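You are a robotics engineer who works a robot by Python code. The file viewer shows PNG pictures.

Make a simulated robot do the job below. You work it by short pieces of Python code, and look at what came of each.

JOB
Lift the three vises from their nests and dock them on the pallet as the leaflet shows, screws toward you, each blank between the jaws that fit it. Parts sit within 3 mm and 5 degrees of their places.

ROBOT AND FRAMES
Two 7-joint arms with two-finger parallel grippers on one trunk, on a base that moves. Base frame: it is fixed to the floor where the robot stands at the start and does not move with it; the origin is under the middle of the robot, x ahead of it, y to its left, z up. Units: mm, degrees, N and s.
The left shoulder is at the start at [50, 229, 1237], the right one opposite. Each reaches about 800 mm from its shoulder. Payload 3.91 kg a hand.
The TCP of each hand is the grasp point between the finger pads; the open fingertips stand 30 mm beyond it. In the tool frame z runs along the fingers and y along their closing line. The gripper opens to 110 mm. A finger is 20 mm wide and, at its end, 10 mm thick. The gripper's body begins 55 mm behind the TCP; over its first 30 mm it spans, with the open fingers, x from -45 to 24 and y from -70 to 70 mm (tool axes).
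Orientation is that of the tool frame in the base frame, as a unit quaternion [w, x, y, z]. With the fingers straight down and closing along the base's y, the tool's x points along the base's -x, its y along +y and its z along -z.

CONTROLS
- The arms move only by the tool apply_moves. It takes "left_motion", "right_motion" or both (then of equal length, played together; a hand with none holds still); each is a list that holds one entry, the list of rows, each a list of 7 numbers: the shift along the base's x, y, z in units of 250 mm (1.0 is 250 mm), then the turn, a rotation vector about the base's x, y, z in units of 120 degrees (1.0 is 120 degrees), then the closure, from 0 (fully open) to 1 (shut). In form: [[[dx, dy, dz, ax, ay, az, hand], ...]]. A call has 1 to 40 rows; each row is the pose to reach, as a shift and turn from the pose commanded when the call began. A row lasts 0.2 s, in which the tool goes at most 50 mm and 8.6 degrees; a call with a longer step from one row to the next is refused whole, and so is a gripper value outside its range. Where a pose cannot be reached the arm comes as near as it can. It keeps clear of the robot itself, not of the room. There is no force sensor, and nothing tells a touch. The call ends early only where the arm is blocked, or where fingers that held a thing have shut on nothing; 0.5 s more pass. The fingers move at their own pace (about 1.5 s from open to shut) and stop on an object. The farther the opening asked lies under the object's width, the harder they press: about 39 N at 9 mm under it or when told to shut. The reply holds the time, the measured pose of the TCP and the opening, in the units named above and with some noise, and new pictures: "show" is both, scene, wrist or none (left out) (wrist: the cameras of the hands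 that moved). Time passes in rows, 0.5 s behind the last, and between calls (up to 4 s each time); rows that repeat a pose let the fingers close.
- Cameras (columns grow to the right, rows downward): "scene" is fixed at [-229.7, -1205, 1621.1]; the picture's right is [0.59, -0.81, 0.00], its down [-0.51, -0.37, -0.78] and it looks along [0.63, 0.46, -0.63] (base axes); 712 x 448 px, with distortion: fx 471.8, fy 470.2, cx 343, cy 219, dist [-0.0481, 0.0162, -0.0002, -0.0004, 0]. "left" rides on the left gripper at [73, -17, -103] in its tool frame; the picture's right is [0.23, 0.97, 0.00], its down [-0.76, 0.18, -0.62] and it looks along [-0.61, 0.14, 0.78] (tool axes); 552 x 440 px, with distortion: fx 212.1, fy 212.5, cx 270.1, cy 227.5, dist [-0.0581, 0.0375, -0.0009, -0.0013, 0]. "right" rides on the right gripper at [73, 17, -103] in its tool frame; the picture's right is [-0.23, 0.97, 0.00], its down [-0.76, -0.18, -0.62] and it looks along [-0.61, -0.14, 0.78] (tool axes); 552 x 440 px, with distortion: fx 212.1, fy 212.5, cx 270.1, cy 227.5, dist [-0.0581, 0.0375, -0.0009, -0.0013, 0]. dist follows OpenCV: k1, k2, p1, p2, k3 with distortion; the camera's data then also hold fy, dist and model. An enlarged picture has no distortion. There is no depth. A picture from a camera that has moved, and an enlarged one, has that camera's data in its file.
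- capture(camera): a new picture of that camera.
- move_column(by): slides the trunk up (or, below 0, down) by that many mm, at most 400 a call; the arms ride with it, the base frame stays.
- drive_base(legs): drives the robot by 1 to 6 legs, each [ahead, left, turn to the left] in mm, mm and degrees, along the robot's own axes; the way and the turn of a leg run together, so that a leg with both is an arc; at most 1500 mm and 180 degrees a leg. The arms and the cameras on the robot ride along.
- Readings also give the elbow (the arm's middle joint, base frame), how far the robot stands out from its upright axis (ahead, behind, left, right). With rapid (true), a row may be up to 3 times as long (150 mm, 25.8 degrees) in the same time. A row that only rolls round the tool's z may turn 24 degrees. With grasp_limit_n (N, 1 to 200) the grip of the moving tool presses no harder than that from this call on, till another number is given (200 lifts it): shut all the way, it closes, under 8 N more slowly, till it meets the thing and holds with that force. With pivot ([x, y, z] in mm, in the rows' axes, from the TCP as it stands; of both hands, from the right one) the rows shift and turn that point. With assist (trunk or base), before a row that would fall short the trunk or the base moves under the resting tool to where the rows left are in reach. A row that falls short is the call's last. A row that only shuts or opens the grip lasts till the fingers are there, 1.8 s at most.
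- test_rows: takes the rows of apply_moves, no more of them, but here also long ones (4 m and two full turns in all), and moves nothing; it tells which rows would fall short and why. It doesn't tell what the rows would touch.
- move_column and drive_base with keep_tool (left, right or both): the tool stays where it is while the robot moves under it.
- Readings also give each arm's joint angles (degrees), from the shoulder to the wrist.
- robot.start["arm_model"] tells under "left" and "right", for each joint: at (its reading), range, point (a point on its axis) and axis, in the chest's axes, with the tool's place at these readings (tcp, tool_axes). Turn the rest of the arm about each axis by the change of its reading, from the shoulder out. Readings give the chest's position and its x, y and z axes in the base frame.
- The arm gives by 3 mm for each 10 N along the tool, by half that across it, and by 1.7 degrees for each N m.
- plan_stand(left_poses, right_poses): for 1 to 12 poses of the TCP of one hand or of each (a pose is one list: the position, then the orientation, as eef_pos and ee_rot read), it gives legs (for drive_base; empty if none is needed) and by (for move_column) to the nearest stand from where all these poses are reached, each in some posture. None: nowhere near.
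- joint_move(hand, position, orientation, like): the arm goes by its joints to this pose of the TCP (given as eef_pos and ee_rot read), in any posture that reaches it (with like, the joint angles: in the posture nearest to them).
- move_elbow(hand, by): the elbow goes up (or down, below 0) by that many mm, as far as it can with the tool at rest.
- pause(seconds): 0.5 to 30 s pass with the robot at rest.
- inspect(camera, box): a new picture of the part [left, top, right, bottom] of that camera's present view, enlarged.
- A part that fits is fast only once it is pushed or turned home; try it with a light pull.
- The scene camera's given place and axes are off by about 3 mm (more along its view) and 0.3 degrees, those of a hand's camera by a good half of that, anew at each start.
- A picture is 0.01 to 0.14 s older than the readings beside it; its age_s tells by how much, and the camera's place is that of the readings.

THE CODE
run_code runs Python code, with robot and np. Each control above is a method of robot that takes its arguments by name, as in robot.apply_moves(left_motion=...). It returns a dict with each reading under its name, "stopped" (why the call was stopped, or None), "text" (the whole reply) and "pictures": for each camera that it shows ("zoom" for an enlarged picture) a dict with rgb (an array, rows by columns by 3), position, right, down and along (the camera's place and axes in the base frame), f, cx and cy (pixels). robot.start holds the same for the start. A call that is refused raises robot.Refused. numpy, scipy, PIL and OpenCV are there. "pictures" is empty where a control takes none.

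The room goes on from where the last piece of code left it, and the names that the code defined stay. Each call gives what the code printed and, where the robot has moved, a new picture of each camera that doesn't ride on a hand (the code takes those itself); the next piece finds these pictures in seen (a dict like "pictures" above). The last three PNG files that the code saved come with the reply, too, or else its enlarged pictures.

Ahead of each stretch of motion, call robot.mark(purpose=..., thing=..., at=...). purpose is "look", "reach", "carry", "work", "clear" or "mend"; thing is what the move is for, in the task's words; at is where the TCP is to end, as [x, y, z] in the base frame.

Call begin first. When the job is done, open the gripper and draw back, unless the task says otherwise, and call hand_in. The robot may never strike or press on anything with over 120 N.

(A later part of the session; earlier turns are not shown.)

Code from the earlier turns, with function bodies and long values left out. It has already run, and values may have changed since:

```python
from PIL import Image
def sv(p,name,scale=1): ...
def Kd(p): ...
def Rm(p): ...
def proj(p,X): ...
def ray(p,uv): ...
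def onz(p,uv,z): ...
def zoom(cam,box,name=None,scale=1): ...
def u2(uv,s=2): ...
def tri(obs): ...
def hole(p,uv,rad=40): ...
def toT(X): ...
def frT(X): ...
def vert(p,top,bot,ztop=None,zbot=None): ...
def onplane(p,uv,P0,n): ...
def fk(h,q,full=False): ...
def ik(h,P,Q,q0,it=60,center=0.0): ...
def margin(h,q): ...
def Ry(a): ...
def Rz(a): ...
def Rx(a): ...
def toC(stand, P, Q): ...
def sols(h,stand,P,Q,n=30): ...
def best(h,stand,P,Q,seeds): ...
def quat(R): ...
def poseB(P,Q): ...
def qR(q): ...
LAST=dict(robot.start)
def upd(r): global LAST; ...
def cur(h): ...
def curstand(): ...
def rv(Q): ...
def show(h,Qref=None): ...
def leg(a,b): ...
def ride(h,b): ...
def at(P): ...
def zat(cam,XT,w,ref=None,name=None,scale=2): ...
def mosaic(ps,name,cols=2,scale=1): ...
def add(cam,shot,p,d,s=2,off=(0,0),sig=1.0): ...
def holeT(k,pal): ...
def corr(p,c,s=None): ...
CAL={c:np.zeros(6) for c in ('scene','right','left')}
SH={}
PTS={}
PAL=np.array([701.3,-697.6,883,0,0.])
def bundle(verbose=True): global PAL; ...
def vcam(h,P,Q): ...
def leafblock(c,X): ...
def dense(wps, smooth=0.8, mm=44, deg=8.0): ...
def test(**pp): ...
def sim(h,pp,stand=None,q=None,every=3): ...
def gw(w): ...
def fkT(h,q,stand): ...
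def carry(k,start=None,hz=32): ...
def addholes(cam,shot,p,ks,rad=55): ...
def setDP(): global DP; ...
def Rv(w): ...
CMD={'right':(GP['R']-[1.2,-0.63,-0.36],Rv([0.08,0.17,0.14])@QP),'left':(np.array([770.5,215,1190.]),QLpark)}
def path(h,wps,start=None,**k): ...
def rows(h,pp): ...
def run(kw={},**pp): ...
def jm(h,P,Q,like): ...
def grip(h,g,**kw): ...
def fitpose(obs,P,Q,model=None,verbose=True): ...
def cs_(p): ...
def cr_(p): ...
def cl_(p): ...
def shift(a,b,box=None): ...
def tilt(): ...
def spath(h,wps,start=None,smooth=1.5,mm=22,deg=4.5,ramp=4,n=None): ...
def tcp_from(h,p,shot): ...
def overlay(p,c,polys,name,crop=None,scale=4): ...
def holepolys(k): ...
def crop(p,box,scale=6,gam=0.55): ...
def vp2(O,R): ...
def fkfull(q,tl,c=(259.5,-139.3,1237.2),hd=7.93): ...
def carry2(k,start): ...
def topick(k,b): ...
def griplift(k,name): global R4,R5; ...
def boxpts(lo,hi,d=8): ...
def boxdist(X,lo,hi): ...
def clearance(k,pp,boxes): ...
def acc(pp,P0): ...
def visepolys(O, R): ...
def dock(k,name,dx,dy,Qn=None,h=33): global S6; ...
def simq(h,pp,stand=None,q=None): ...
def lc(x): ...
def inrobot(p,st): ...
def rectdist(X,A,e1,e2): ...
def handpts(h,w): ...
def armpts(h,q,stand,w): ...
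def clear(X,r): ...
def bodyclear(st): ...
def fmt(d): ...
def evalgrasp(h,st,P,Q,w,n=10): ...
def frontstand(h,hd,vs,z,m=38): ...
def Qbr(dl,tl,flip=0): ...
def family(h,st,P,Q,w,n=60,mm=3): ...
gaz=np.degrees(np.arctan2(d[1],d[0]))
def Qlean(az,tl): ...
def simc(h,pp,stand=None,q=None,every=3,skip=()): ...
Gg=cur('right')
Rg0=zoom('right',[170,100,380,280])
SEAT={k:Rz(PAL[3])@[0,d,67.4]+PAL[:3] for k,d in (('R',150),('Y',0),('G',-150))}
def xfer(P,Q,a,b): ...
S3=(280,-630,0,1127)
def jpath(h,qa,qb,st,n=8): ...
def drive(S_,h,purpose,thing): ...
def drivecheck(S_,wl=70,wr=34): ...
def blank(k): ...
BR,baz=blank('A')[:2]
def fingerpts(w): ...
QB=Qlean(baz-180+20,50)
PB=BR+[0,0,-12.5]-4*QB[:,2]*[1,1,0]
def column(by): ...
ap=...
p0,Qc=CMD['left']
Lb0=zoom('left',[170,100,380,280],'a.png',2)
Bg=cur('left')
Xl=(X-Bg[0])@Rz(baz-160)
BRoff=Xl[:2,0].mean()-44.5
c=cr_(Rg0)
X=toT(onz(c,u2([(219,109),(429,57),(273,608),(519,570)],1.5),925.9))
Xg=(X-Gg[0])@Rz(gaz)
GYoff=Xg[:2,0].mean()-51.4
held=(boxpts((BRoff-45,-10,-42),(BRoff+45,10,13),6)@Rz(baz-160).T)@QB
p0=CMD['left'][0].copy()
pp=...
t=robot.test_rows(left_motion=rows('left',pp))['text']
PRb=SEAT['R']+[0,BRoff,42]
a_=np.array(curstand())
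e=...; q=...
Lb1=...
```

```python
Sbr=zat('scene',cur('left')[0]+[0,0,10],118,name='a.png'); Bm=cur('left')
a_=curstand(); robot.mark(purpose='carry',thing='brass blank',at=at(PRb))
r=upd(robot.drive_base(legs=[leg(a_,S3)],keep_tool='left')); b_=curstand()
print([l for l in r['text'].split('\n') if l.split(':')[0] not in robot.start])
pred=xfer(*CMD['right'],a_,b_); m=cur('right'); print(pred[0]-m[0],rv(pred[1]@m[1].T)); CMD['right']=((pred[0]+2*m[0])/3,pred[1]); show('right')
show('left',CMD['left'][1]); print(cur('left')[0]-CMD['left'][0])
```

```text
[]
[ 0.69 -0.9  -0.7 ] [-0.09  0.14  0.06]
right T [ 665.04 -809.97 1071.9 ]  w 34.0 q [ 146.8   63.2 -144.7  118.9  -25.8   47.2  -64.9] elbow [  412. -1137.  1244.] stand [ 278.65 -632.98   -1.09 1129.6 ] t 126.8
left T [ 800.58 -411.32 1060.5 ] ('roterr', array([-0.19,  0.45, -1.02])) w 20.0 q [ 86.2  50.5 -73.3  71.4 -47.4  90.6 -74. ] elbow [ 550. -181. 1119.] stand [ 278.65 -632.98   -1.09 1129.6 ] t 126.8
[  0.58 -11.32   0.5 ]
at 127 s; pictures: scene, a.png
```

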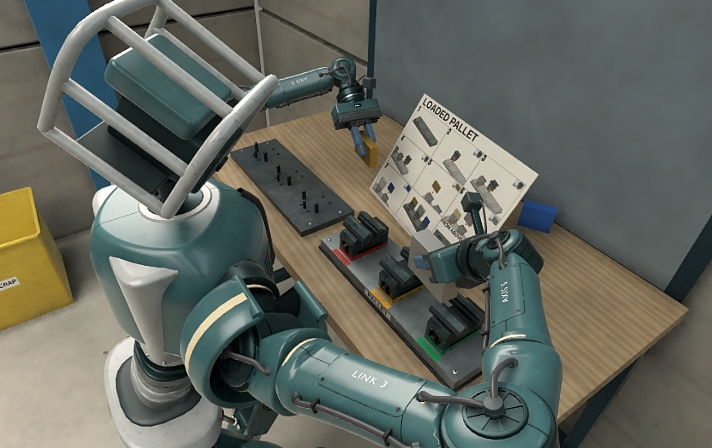

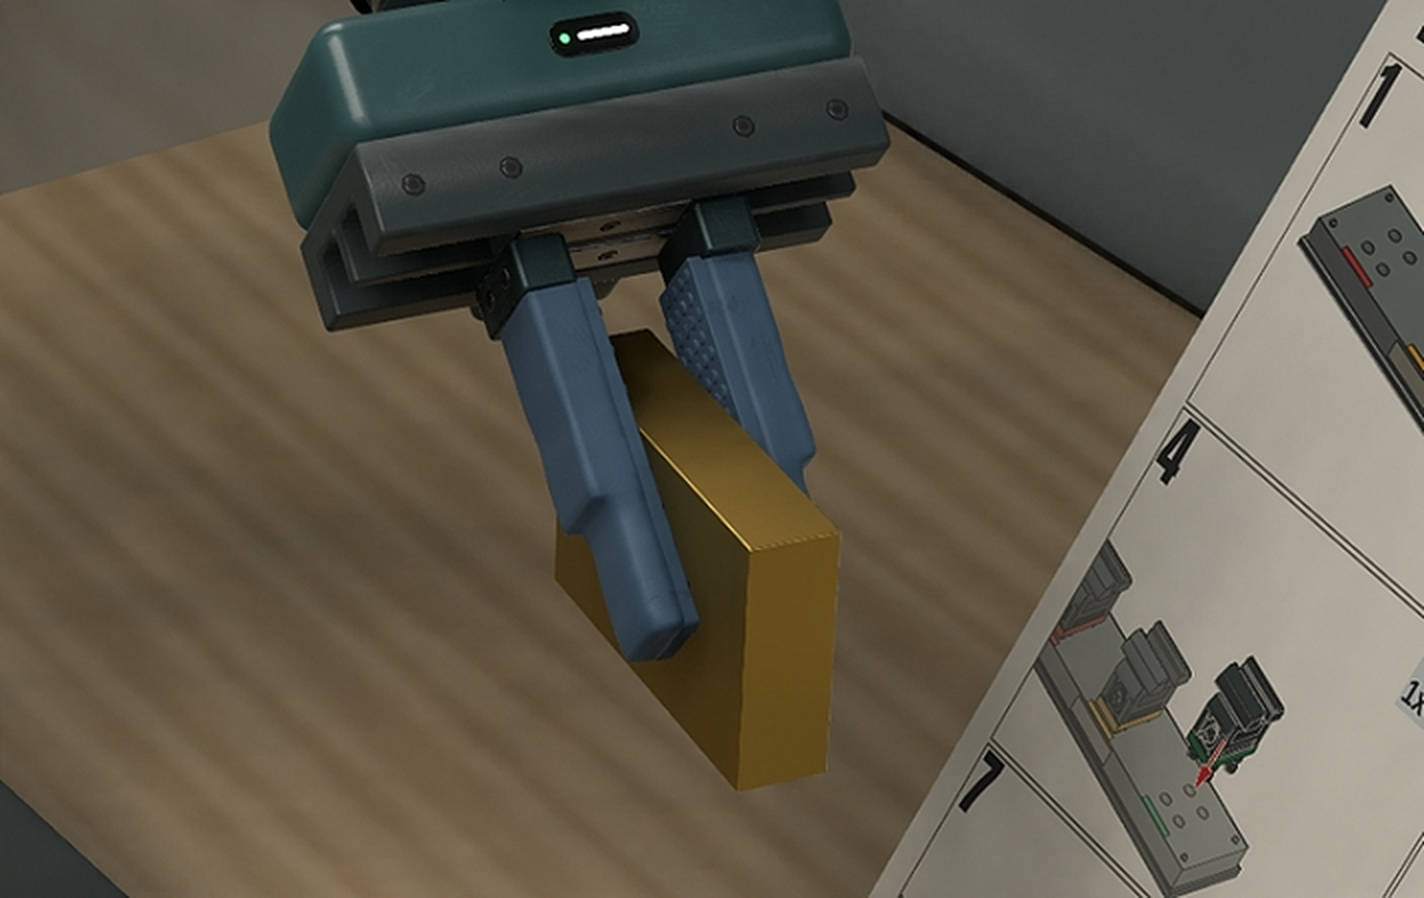

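```python
def bmodel(L,T,H): return {a+b+c:(x*L/2,y*T/2,z*H) for a,x in (('f',1),('n',-1)) for b,y in (('l',1),('r',-1)) for c,z in (('t',1),('b',0))}
BM=bmodel(89,19.4,54.5)
x=fitpose([(cs_(Sbr),{'frt':(750,551),'flt':(840,533),'frb':(739,792),'flb':(828,771),'nlt':(648,328),'nrb':(555,578)},2),(cl_(Lb1),{'flt':(1210-828,110),'frt':(1328-828,139)},1.5)],Bm[0]+[0,-2,-42],Rz(-100),BM)
print('in hand',(x[:3]-Bm[0])@Rz(-100),'rot',(x[3:]-rv(Bm[1]@Qlean(-100,50).T))@Rz(-100))
CMD['left']=(cur('left')[0],Rv([0,-0.3,0])@cur('left')[1])
QLp=Rz(PAL[3])@Qlean(-90,50)
hov=PRb+[0,0,17]
pp=spath('left',[(hov+[8,12,28],QLp),(hov,QLp)],mm=32,deg=6,ramp=3,smooth=0.8); simc('left',pp)
run(left=pp)
Lb2=zoom('left',[150,90,400,290],'a.png',2); Sb2=zat('scene',SEAT['R']+[0,0,15],118,name='b.png')
R16=robot.capture(camera='right')['pictures']['right']; sv(R16,'c.png',2)
```

```text
pose [ 799.79 -401.24 1018.72    0.52    0.37    0.45] rms 0.6387104376264221
in hand [  1.75   0.21 -42.58] rot [0.07 0.34 0.46]
0 [ 798. -415. 1060.] [ 86.  51. -73.  74. -48.  89. -73.] m 26 e 0.0 elb [ 546. -179. 1120.] {}
3 [ 757. -474. 1048.] [ 84.  56. -74.  94. -50.  73. -60.] m 42 e 0.0 elb [ 527. -163. 1115.] {}
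6 [ 713. -538. 1024.] [ 83.  56. -78. 110. -59.  57. -44.] m 34 e 0.0 elb [ 525. -162. 1110.] {'vises': 41}
8 [ 704. -551. 1007.] [ 82.  56. -80. 113. -62.  54. -42.] m 31 e 0.0 elb [ 527. -164. 1105.] {'vises': 24}
min {'leaf': 118, 'vises': 24}
left T [ 706.33 -549.47 1006.6 ] ('roterr', array([ 0.  ,  0.22, -0.26])) w 20.0 q [ 81.6  55.3 -79.7 111.9 -62.1  54.4 -42. ] elbow [ 527. -169. 1105.] stand [ 278.68 -633.08   -1.09 1129.5 ] t 128.9
   off aim [ 1.95  1.14 -0.31]
["left joints allow a turn about the tool's z of: [130.0, -260.0]"]
at 129 s; pictures: scene, a.png, b.png, c.png
```

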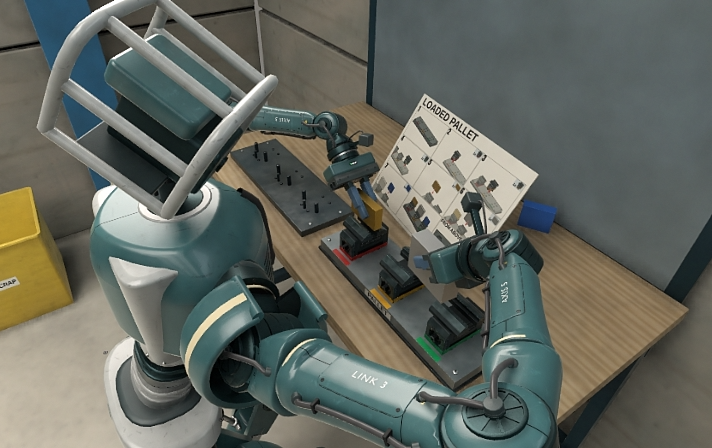

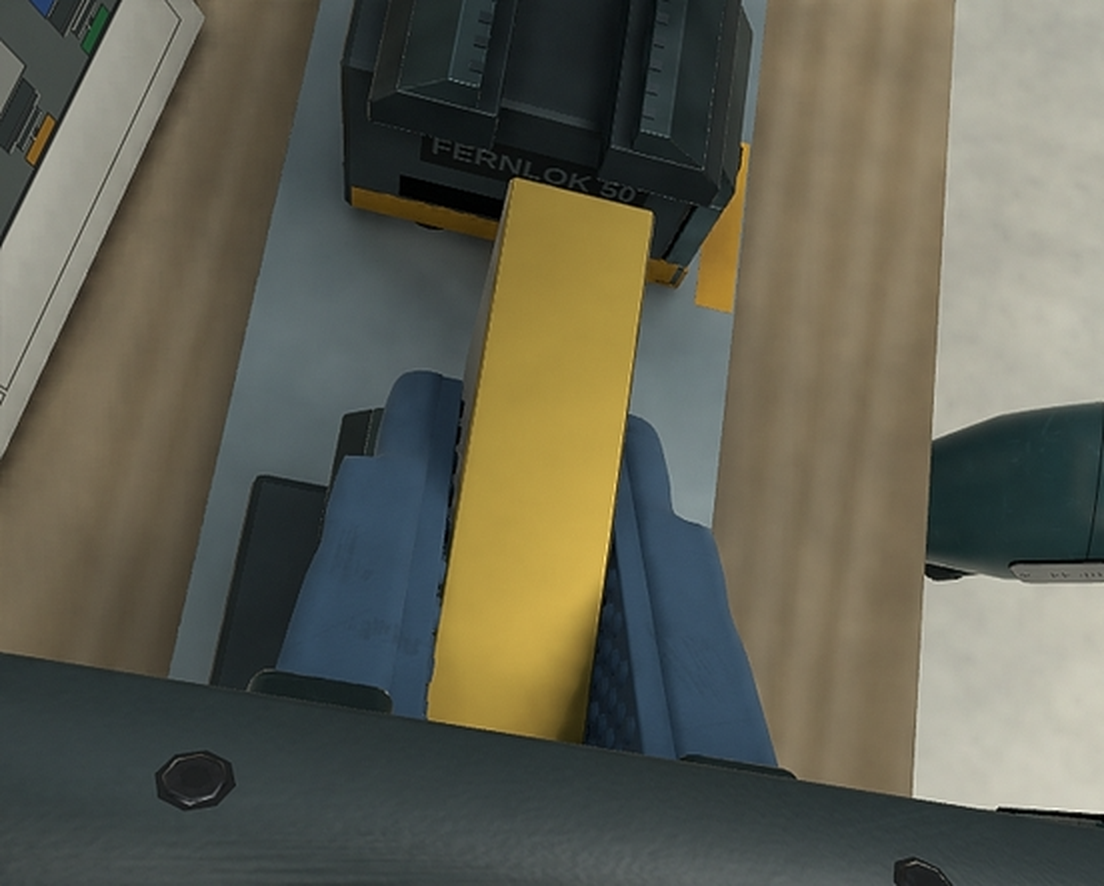

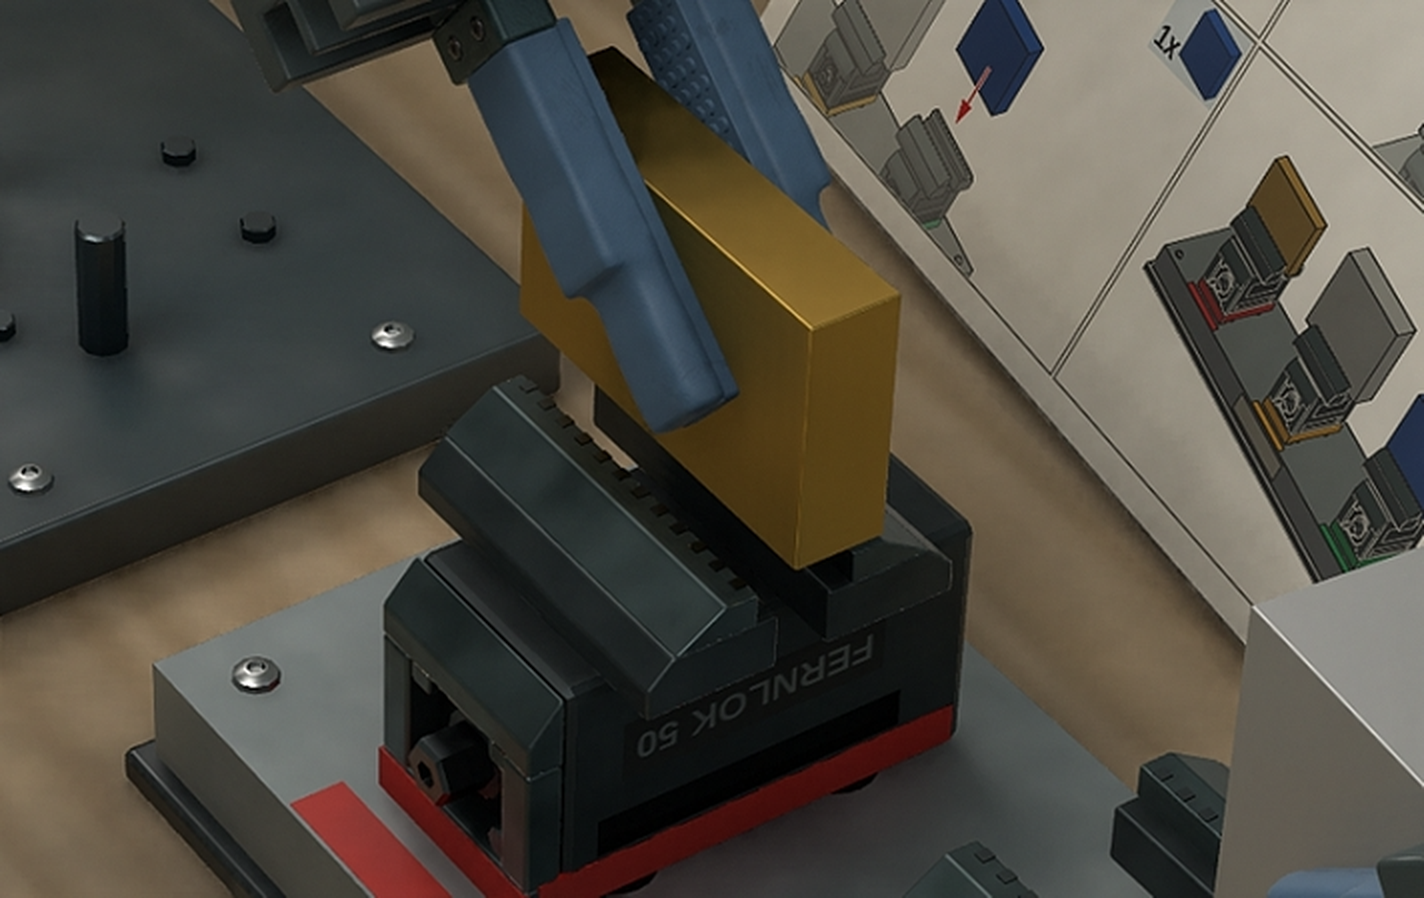

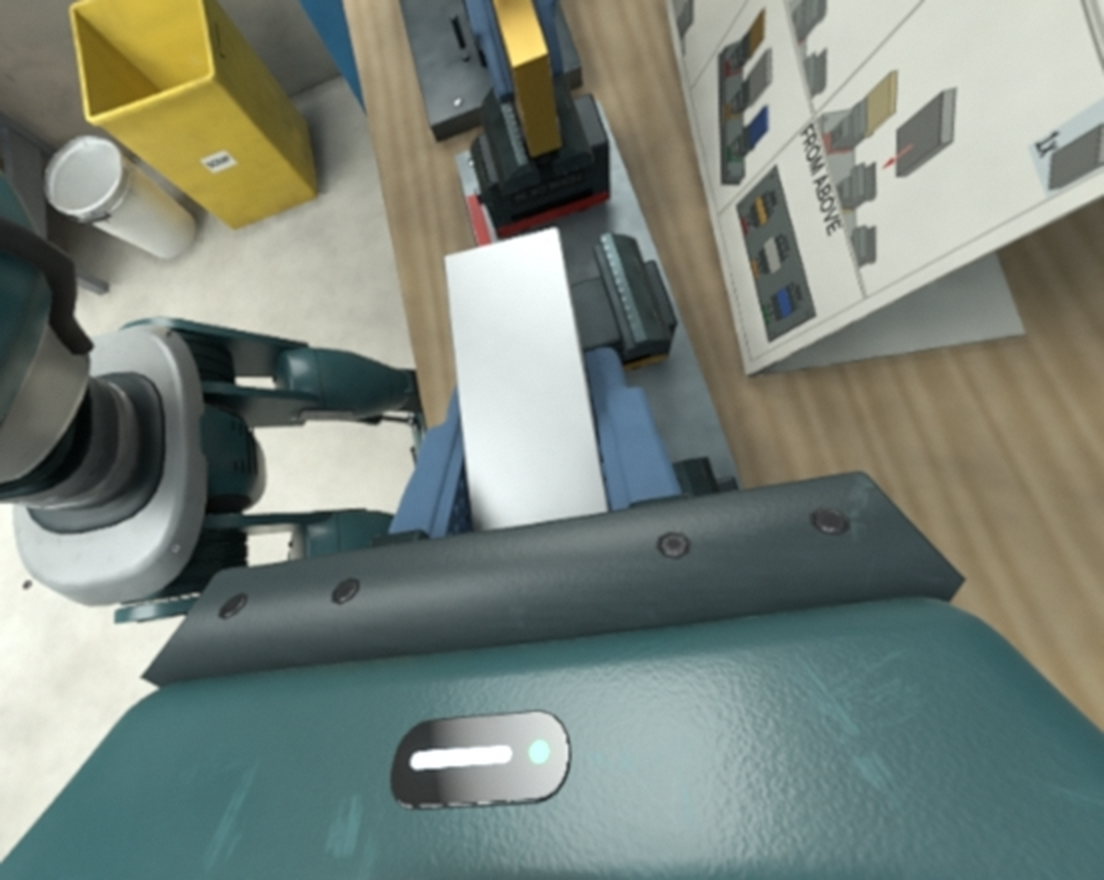

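```python
R16z=zoom('right',[205,10,335,114]); Image.fromarray(crop(R16z,(0,0,552,443),2.5,0.65)).save('a.png')
Image.fromarray(crop(Sb2,(320,240,500,380),6,0.65)).save('b.png')
```

```text
at 129 s; pictures: a.png, b.png
```

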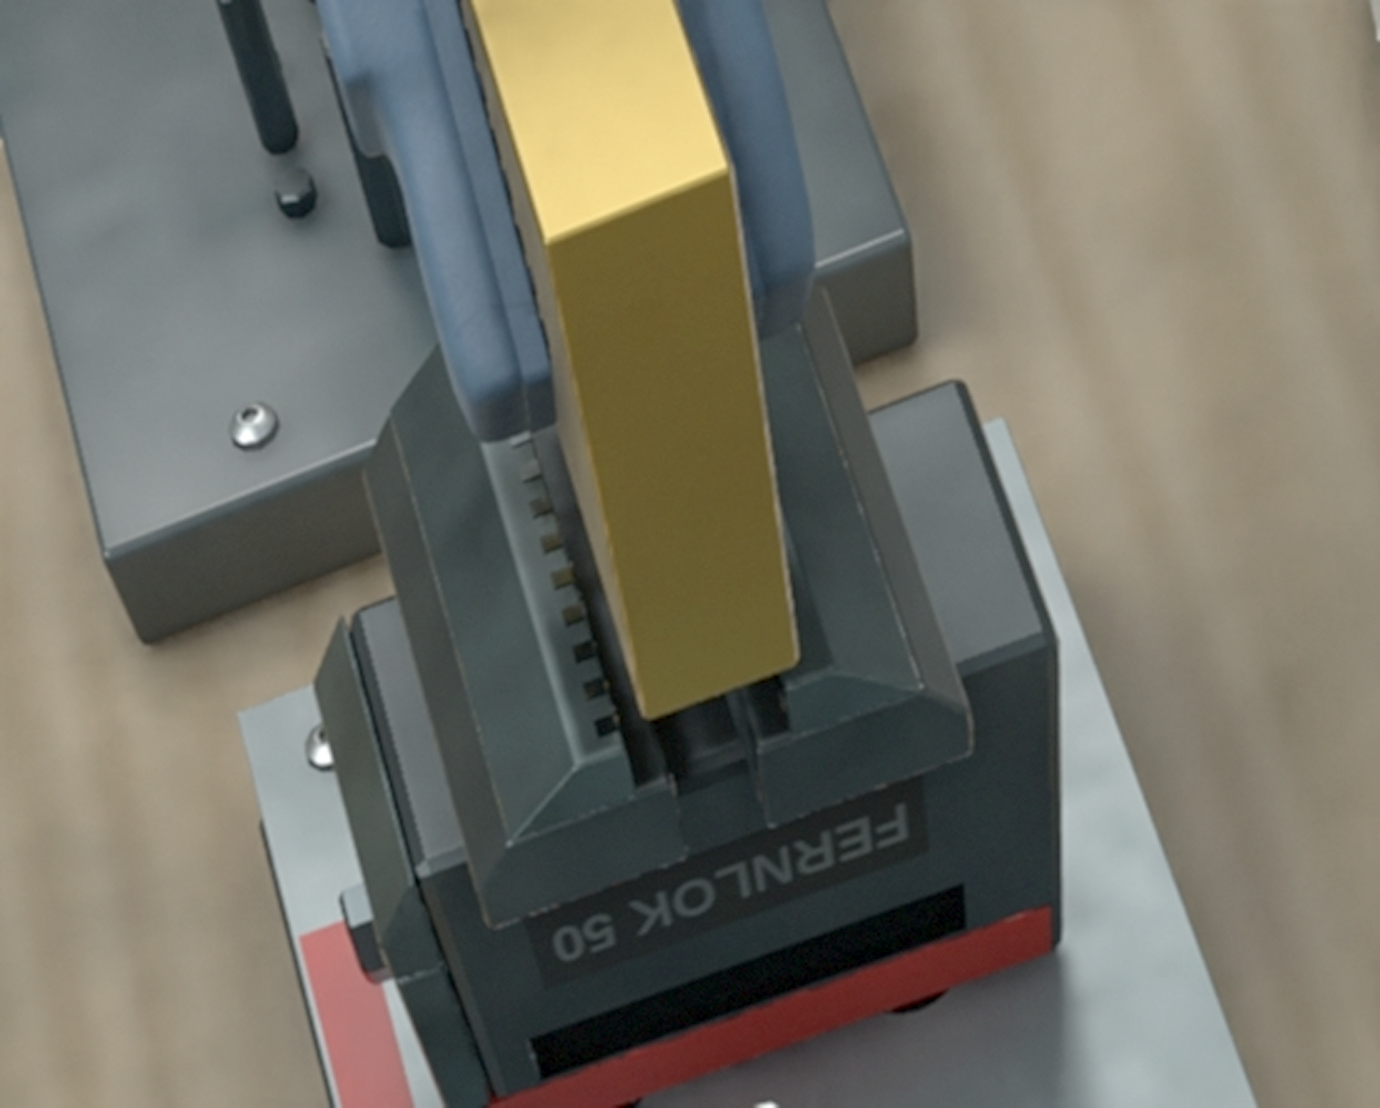

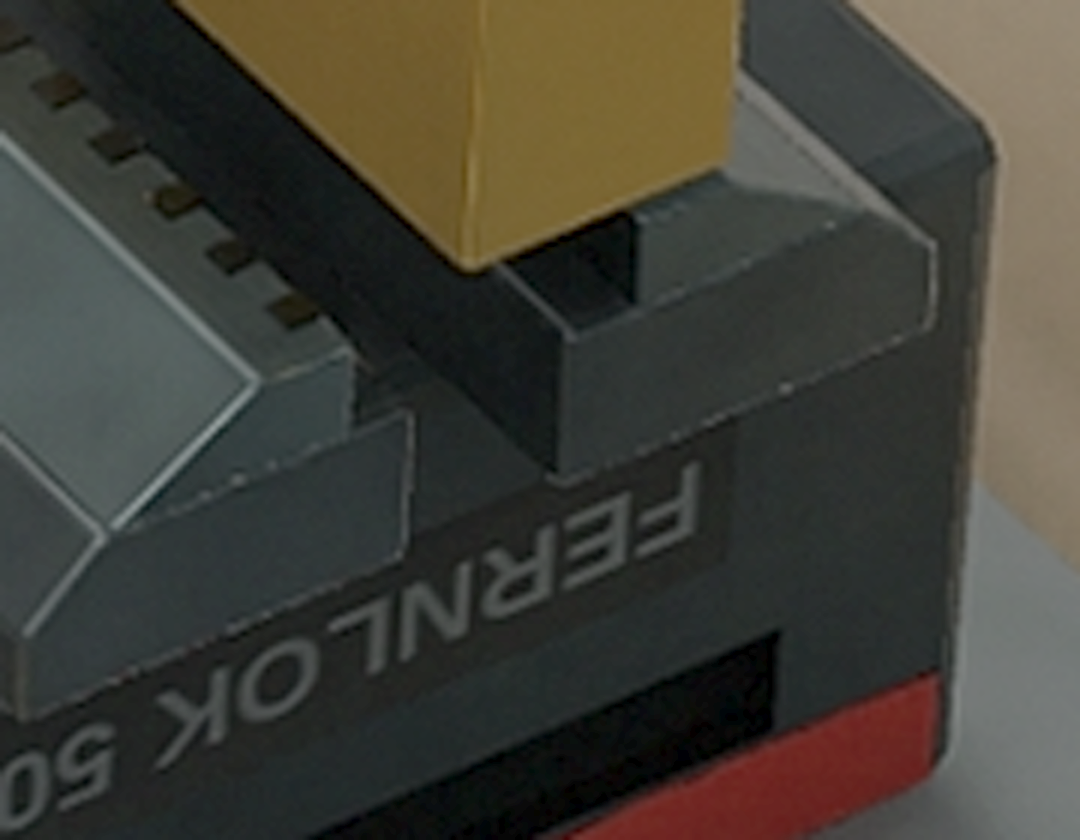

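```python
add('scene',None,Sb2,{k:u2(v,6)+[320,240] for k,v in {'r1':(256,381),'r2':(351,347),'r3':(412,413),'r4':(566,337),'r5':(637,300),'r6':(104,538)}.items()},1)
add('right','r16',R16z,{'r1':(578,765),'r2':(624,749),'r3':(671,780),'r4':(757,748),'r5':(790,731),'r6':(508,845),'Nnr':(250,413),'Pnl':(237,713),'Pfl':(1002,418)},2.5)
add('scene',None,Sb2,{'r7':(494,386)})
bundle(False); print(SH['r16'])
for n in ['r1','r2','r3','r4','r5','r6']: print(n,PTS[n]-SEAT['R'])
print('left end',toT(onz(cs_(Sb2),u2((494,386)),PTS['r1'][2]))-SEAT['R'])
x=fitpose([(cs_(Sb2),{'frt':(811,330),'flt':(902,293),'frb':(797,572),'flb':(882,535),'nlt':(613,46),'nrb':(520,313)},2),(corr(R16z,CAL['right'],SH['r16']),{'frt':(546,240),'flt':(729,169),'frb':(646,722),'flb':(800,663)},2.5)],SEAT['R']+[0,0,17],Rz(-90),BM)
print(x[:3]-SEAT['R'])
```

```text
rms 0.46876473659098333 PAL [ 704.02 -702.7   880.48   -0.07    0.34] +- [0.33 0.3  0.39 0.04 0.82]
{'scene': array([-0.79,  3.04, -4.17,  0.01, -0.29,  0.05]), 'right': array([ 1.19, -0.42,  1.72, -0.12,  0.1 ,  0.22]), 'left': array([ 0.07,  0.75,  2.23,  0.07, -0.04, -0.02])}
[ 0.32  0.06  0.22 -0.03 -0.03 -0.03]
r1 [-17.67 -37.1    7.18]
r2 [-11.52 -38.23   7.96]
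r3 [ -6.46 -37.88   0.58]
r4 [  5.34 -37.67   0.6 ]
r5 [  9.77 -38.79   2.32]
r6 [-29.23 -38.11   0.71]
left end [[-17.01  39.15   7.18]]
pose [ 705.9  -553.28  965.1     0.42    0.12   -0.17] rms 0.6617026454175882
[ 1.52 -0.56 17.19]
at 129 s; pictures: none, as the robot has not moved
```

```python
p0,Qc=CMD['left']; Qn=Rv([-0.35,-0.1,0.1])@Qc
run(left=[(p0+[-1.3,0.8,-2],Qn,1),(p0+[-2.0,1.2,-5],Qn,1),(p0+[-2.0,1.2,-6.5],Qn,1)])
def boxpolys(M,O,R,col=(0,255,255)):
    f=lambda ks:(np.array([M[k] for k in ks])@R.T+O,col)
    return [f(['frt','flt','flb','frb']),f(['frt','nrt','nrb','frb']),f(['frt','flt','nlt','nrt'])]
SLOT={'R':SEAT['R']+[-0.55,0.6,0.4]}
def twoview(k,M,R,dz,cam,box,shot=None):
    s=zat('scene',SEAT[k]+[0,0,15],118); overlay(s,cs_(s),boxpolys(M,SLOT[k]+[0,0,dz],R),'a.png',(190,0,530,380),3)
    if cam:
        p=zoom(cam,box); overlay(p,corr(p,CAL[cam],SH.get(shot)),boxpolys(M,SLOT[k]+[0,0,dz],R),'b.png',(100,0,450,400),3); return s,p
    return s,None
s_,p_=twoview('R',BM,Rz(-90.07),10.3,'right',[205,10,335,114],'r16'); print(p_['position']-R16z['position'])
```

```text
left T [ 702.59 -548.66  999.9 ] ('roterr', array([ 0.12,  0.34, -0.02])) w 20.0 q [ 80.6  56.  -79.9 112.8 -62.6  53.2 -42.2] elbow [ 525. -159. 1105.] stand [ 278.72 -633.17   -1.09 1129.5 ] t 130.0
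   off aim [ 0.21  0.75 -0.51]
["left joints allow a turn about the tool's z of: [130.0, -260.0]"]
[0. 0. 0.]
at 130 s; pictures: scene, a.png, b.png
```

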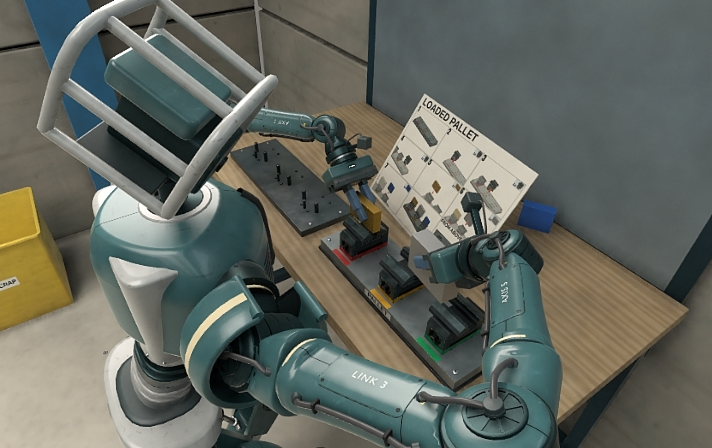

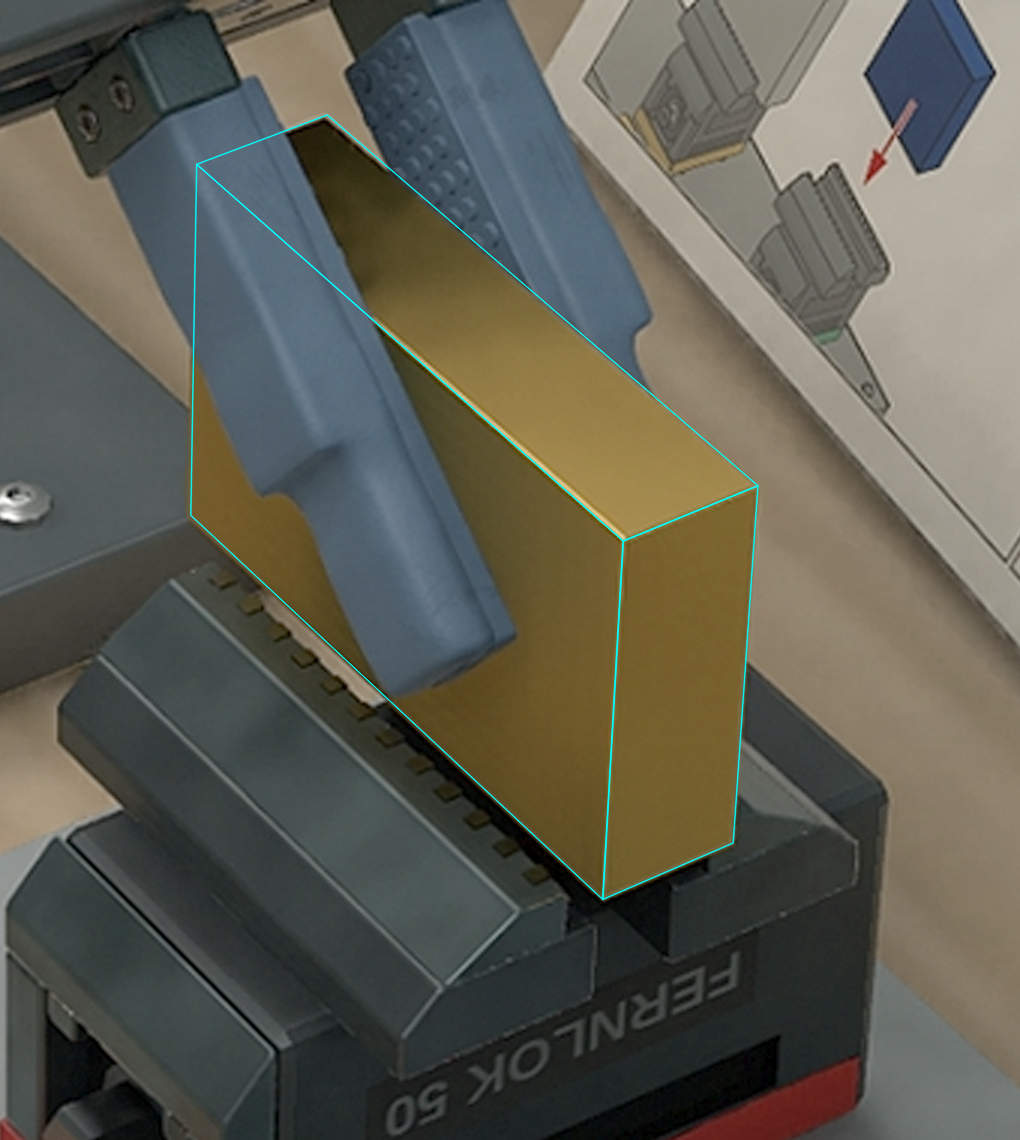

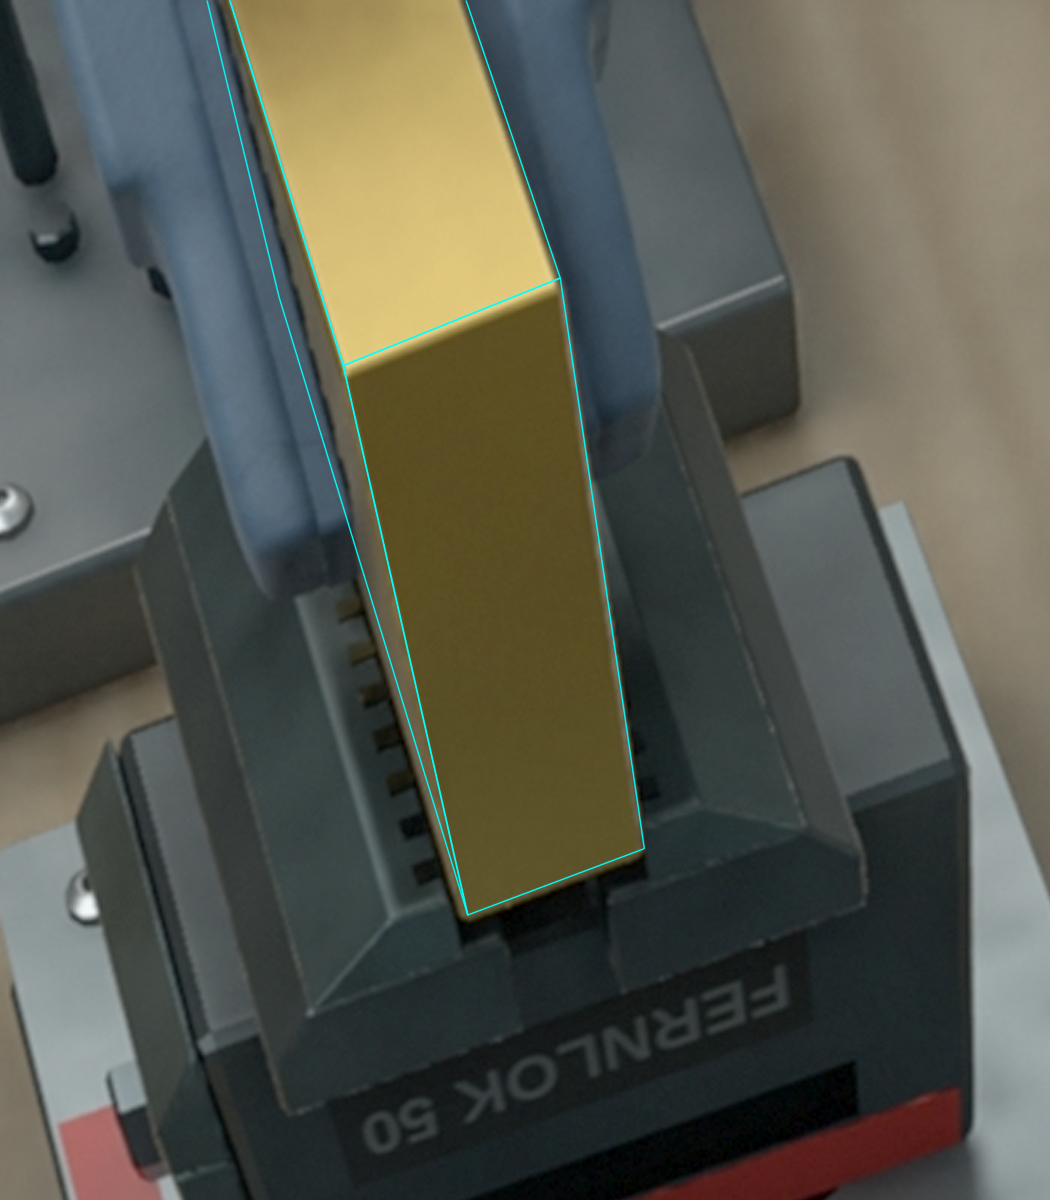

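```python
p0,Qc=CMD['left']; print('tilt',tilt())
run(left=[(p0+[0.1,0.1,-d],Qc,1) for d in (2,5,8,10.5,12.5)]); print('tilt',tilt())
s_,p_=twoview('R',BM,Rz(-90.07),0,'right',[205,10,335,114],'r16'); print(p_['position']-R16z['position'])
```

```text
tilt [ 1.11 -0.11]
left T [ 702.82 -548.99  998.7 ] ('roterr', array([0.08, 0.18, 0.23])) w 20.0 q [ 80.2  55.9 -79.9 112.7 -62.9  53.  -42.4] elbow [ 522. -162. 1099.] stand [ 277.81 -633.31   -1.09 1129.8 ] t 131.2
   off aim [ 0.34  0.31 10.79]
["left joints allow a turn about the tool's z of: [130.0, -260.0]"]
tilt [-0.55 -0.53]
[-0.7 -0.4  1.1]
at 131 s; pictures: scene, a.png, b.png
```

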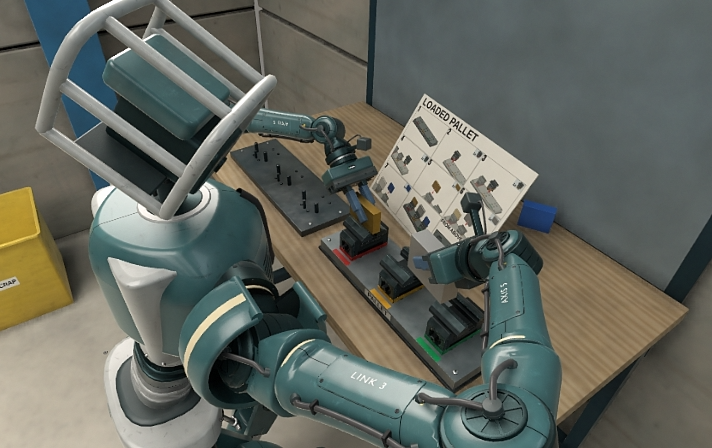

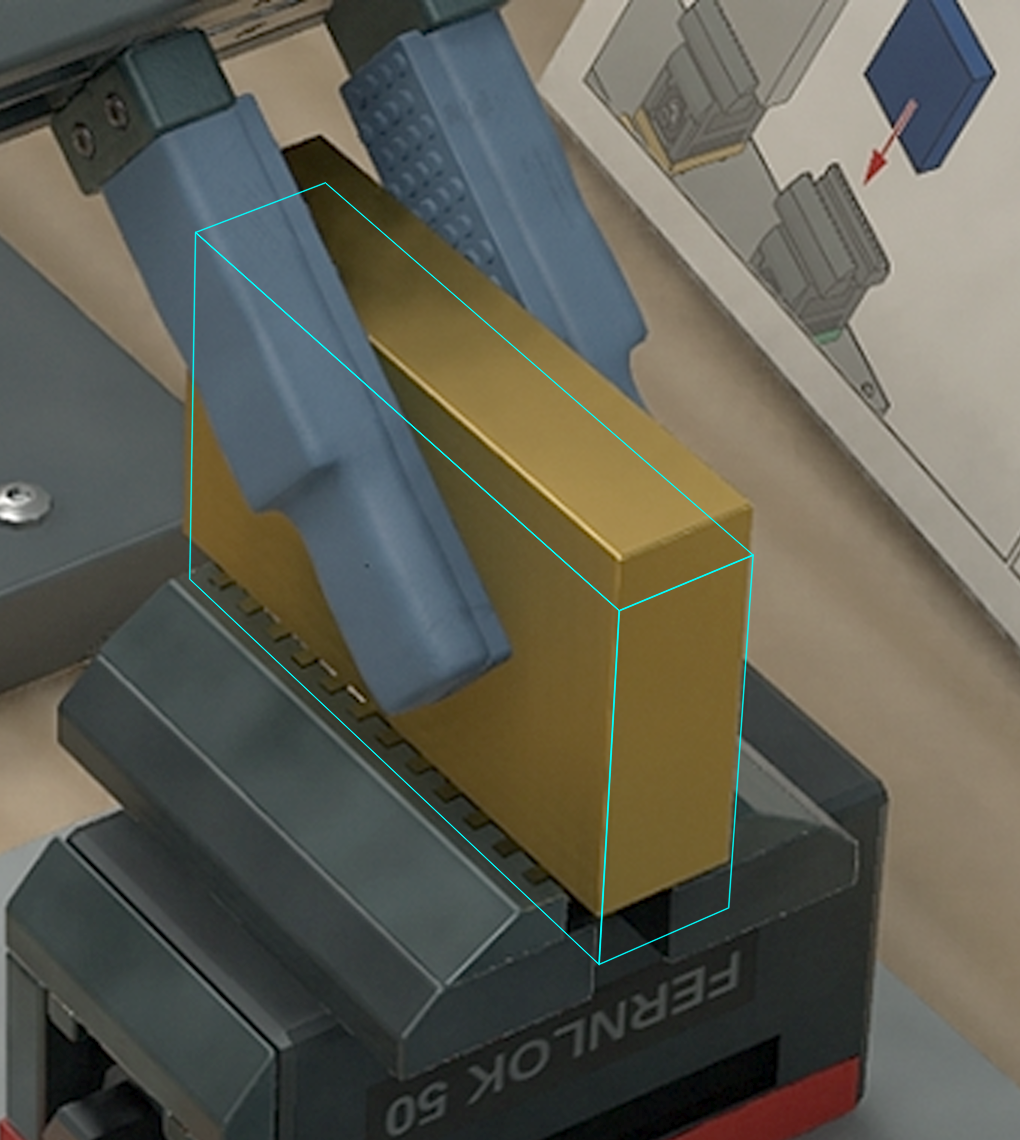

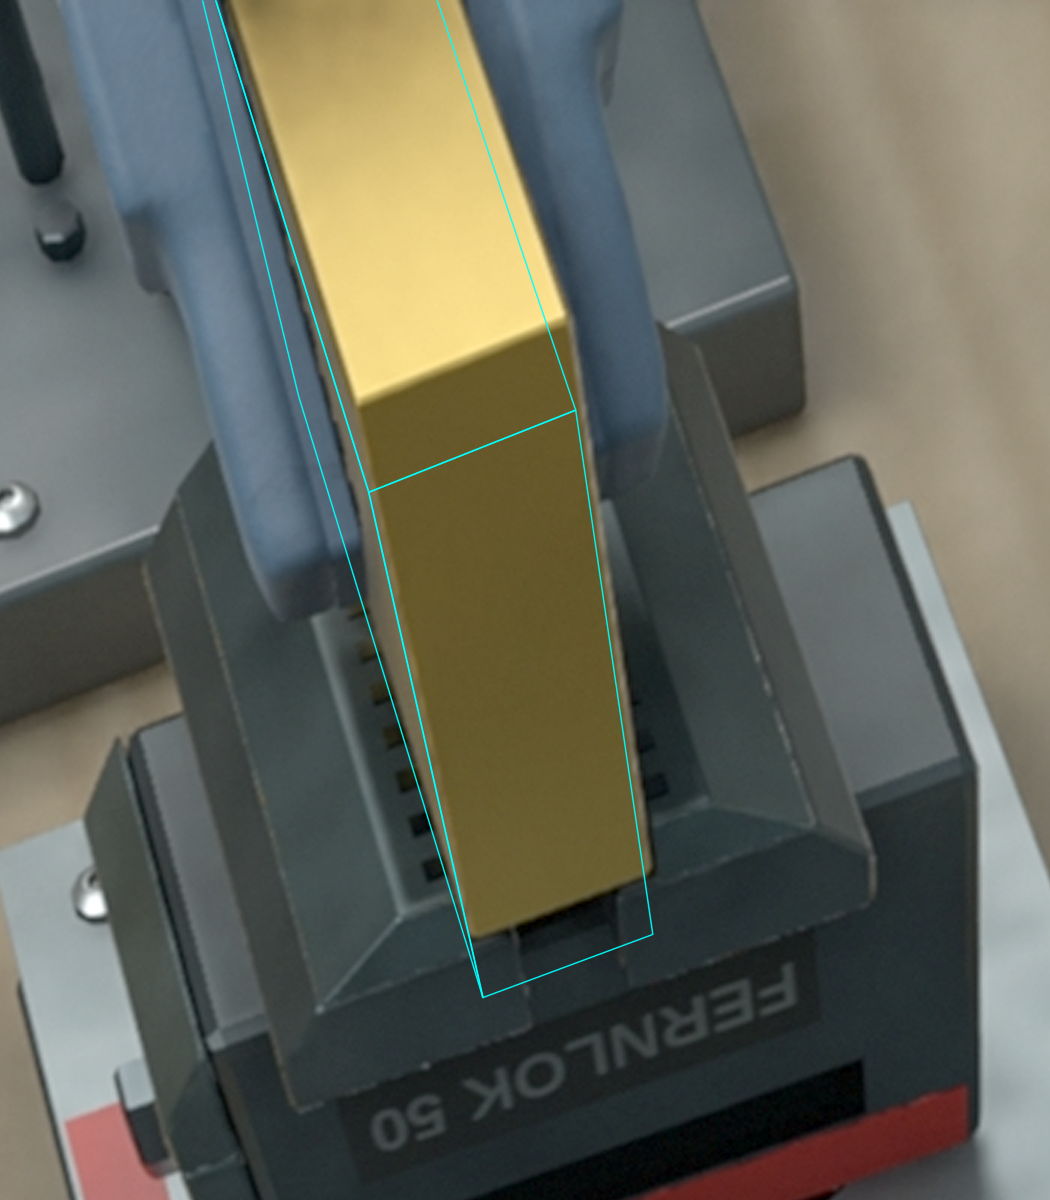

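```python
Rq=zat('right',SLOT['R']+[0,-25,8],70); Image.fromarray(crop(Rq,(60,0,500,443),3,0.55)).save('a.png')
Sq=zat('scene',SLOT['R']+[0,0,8],60); Image.fromarray(crop(Sq,(100,0,650,449),2.6,0.55)).save('b.png')
Lq=zat('left',SEAT['Y']+[0,20,4],92); Image.fromarray(crop(Lq,(0,0,552,443),2.4,0.55)).save('c.png')
```

```text
at 131 s; pictures: a.png, b.png, c.png
```

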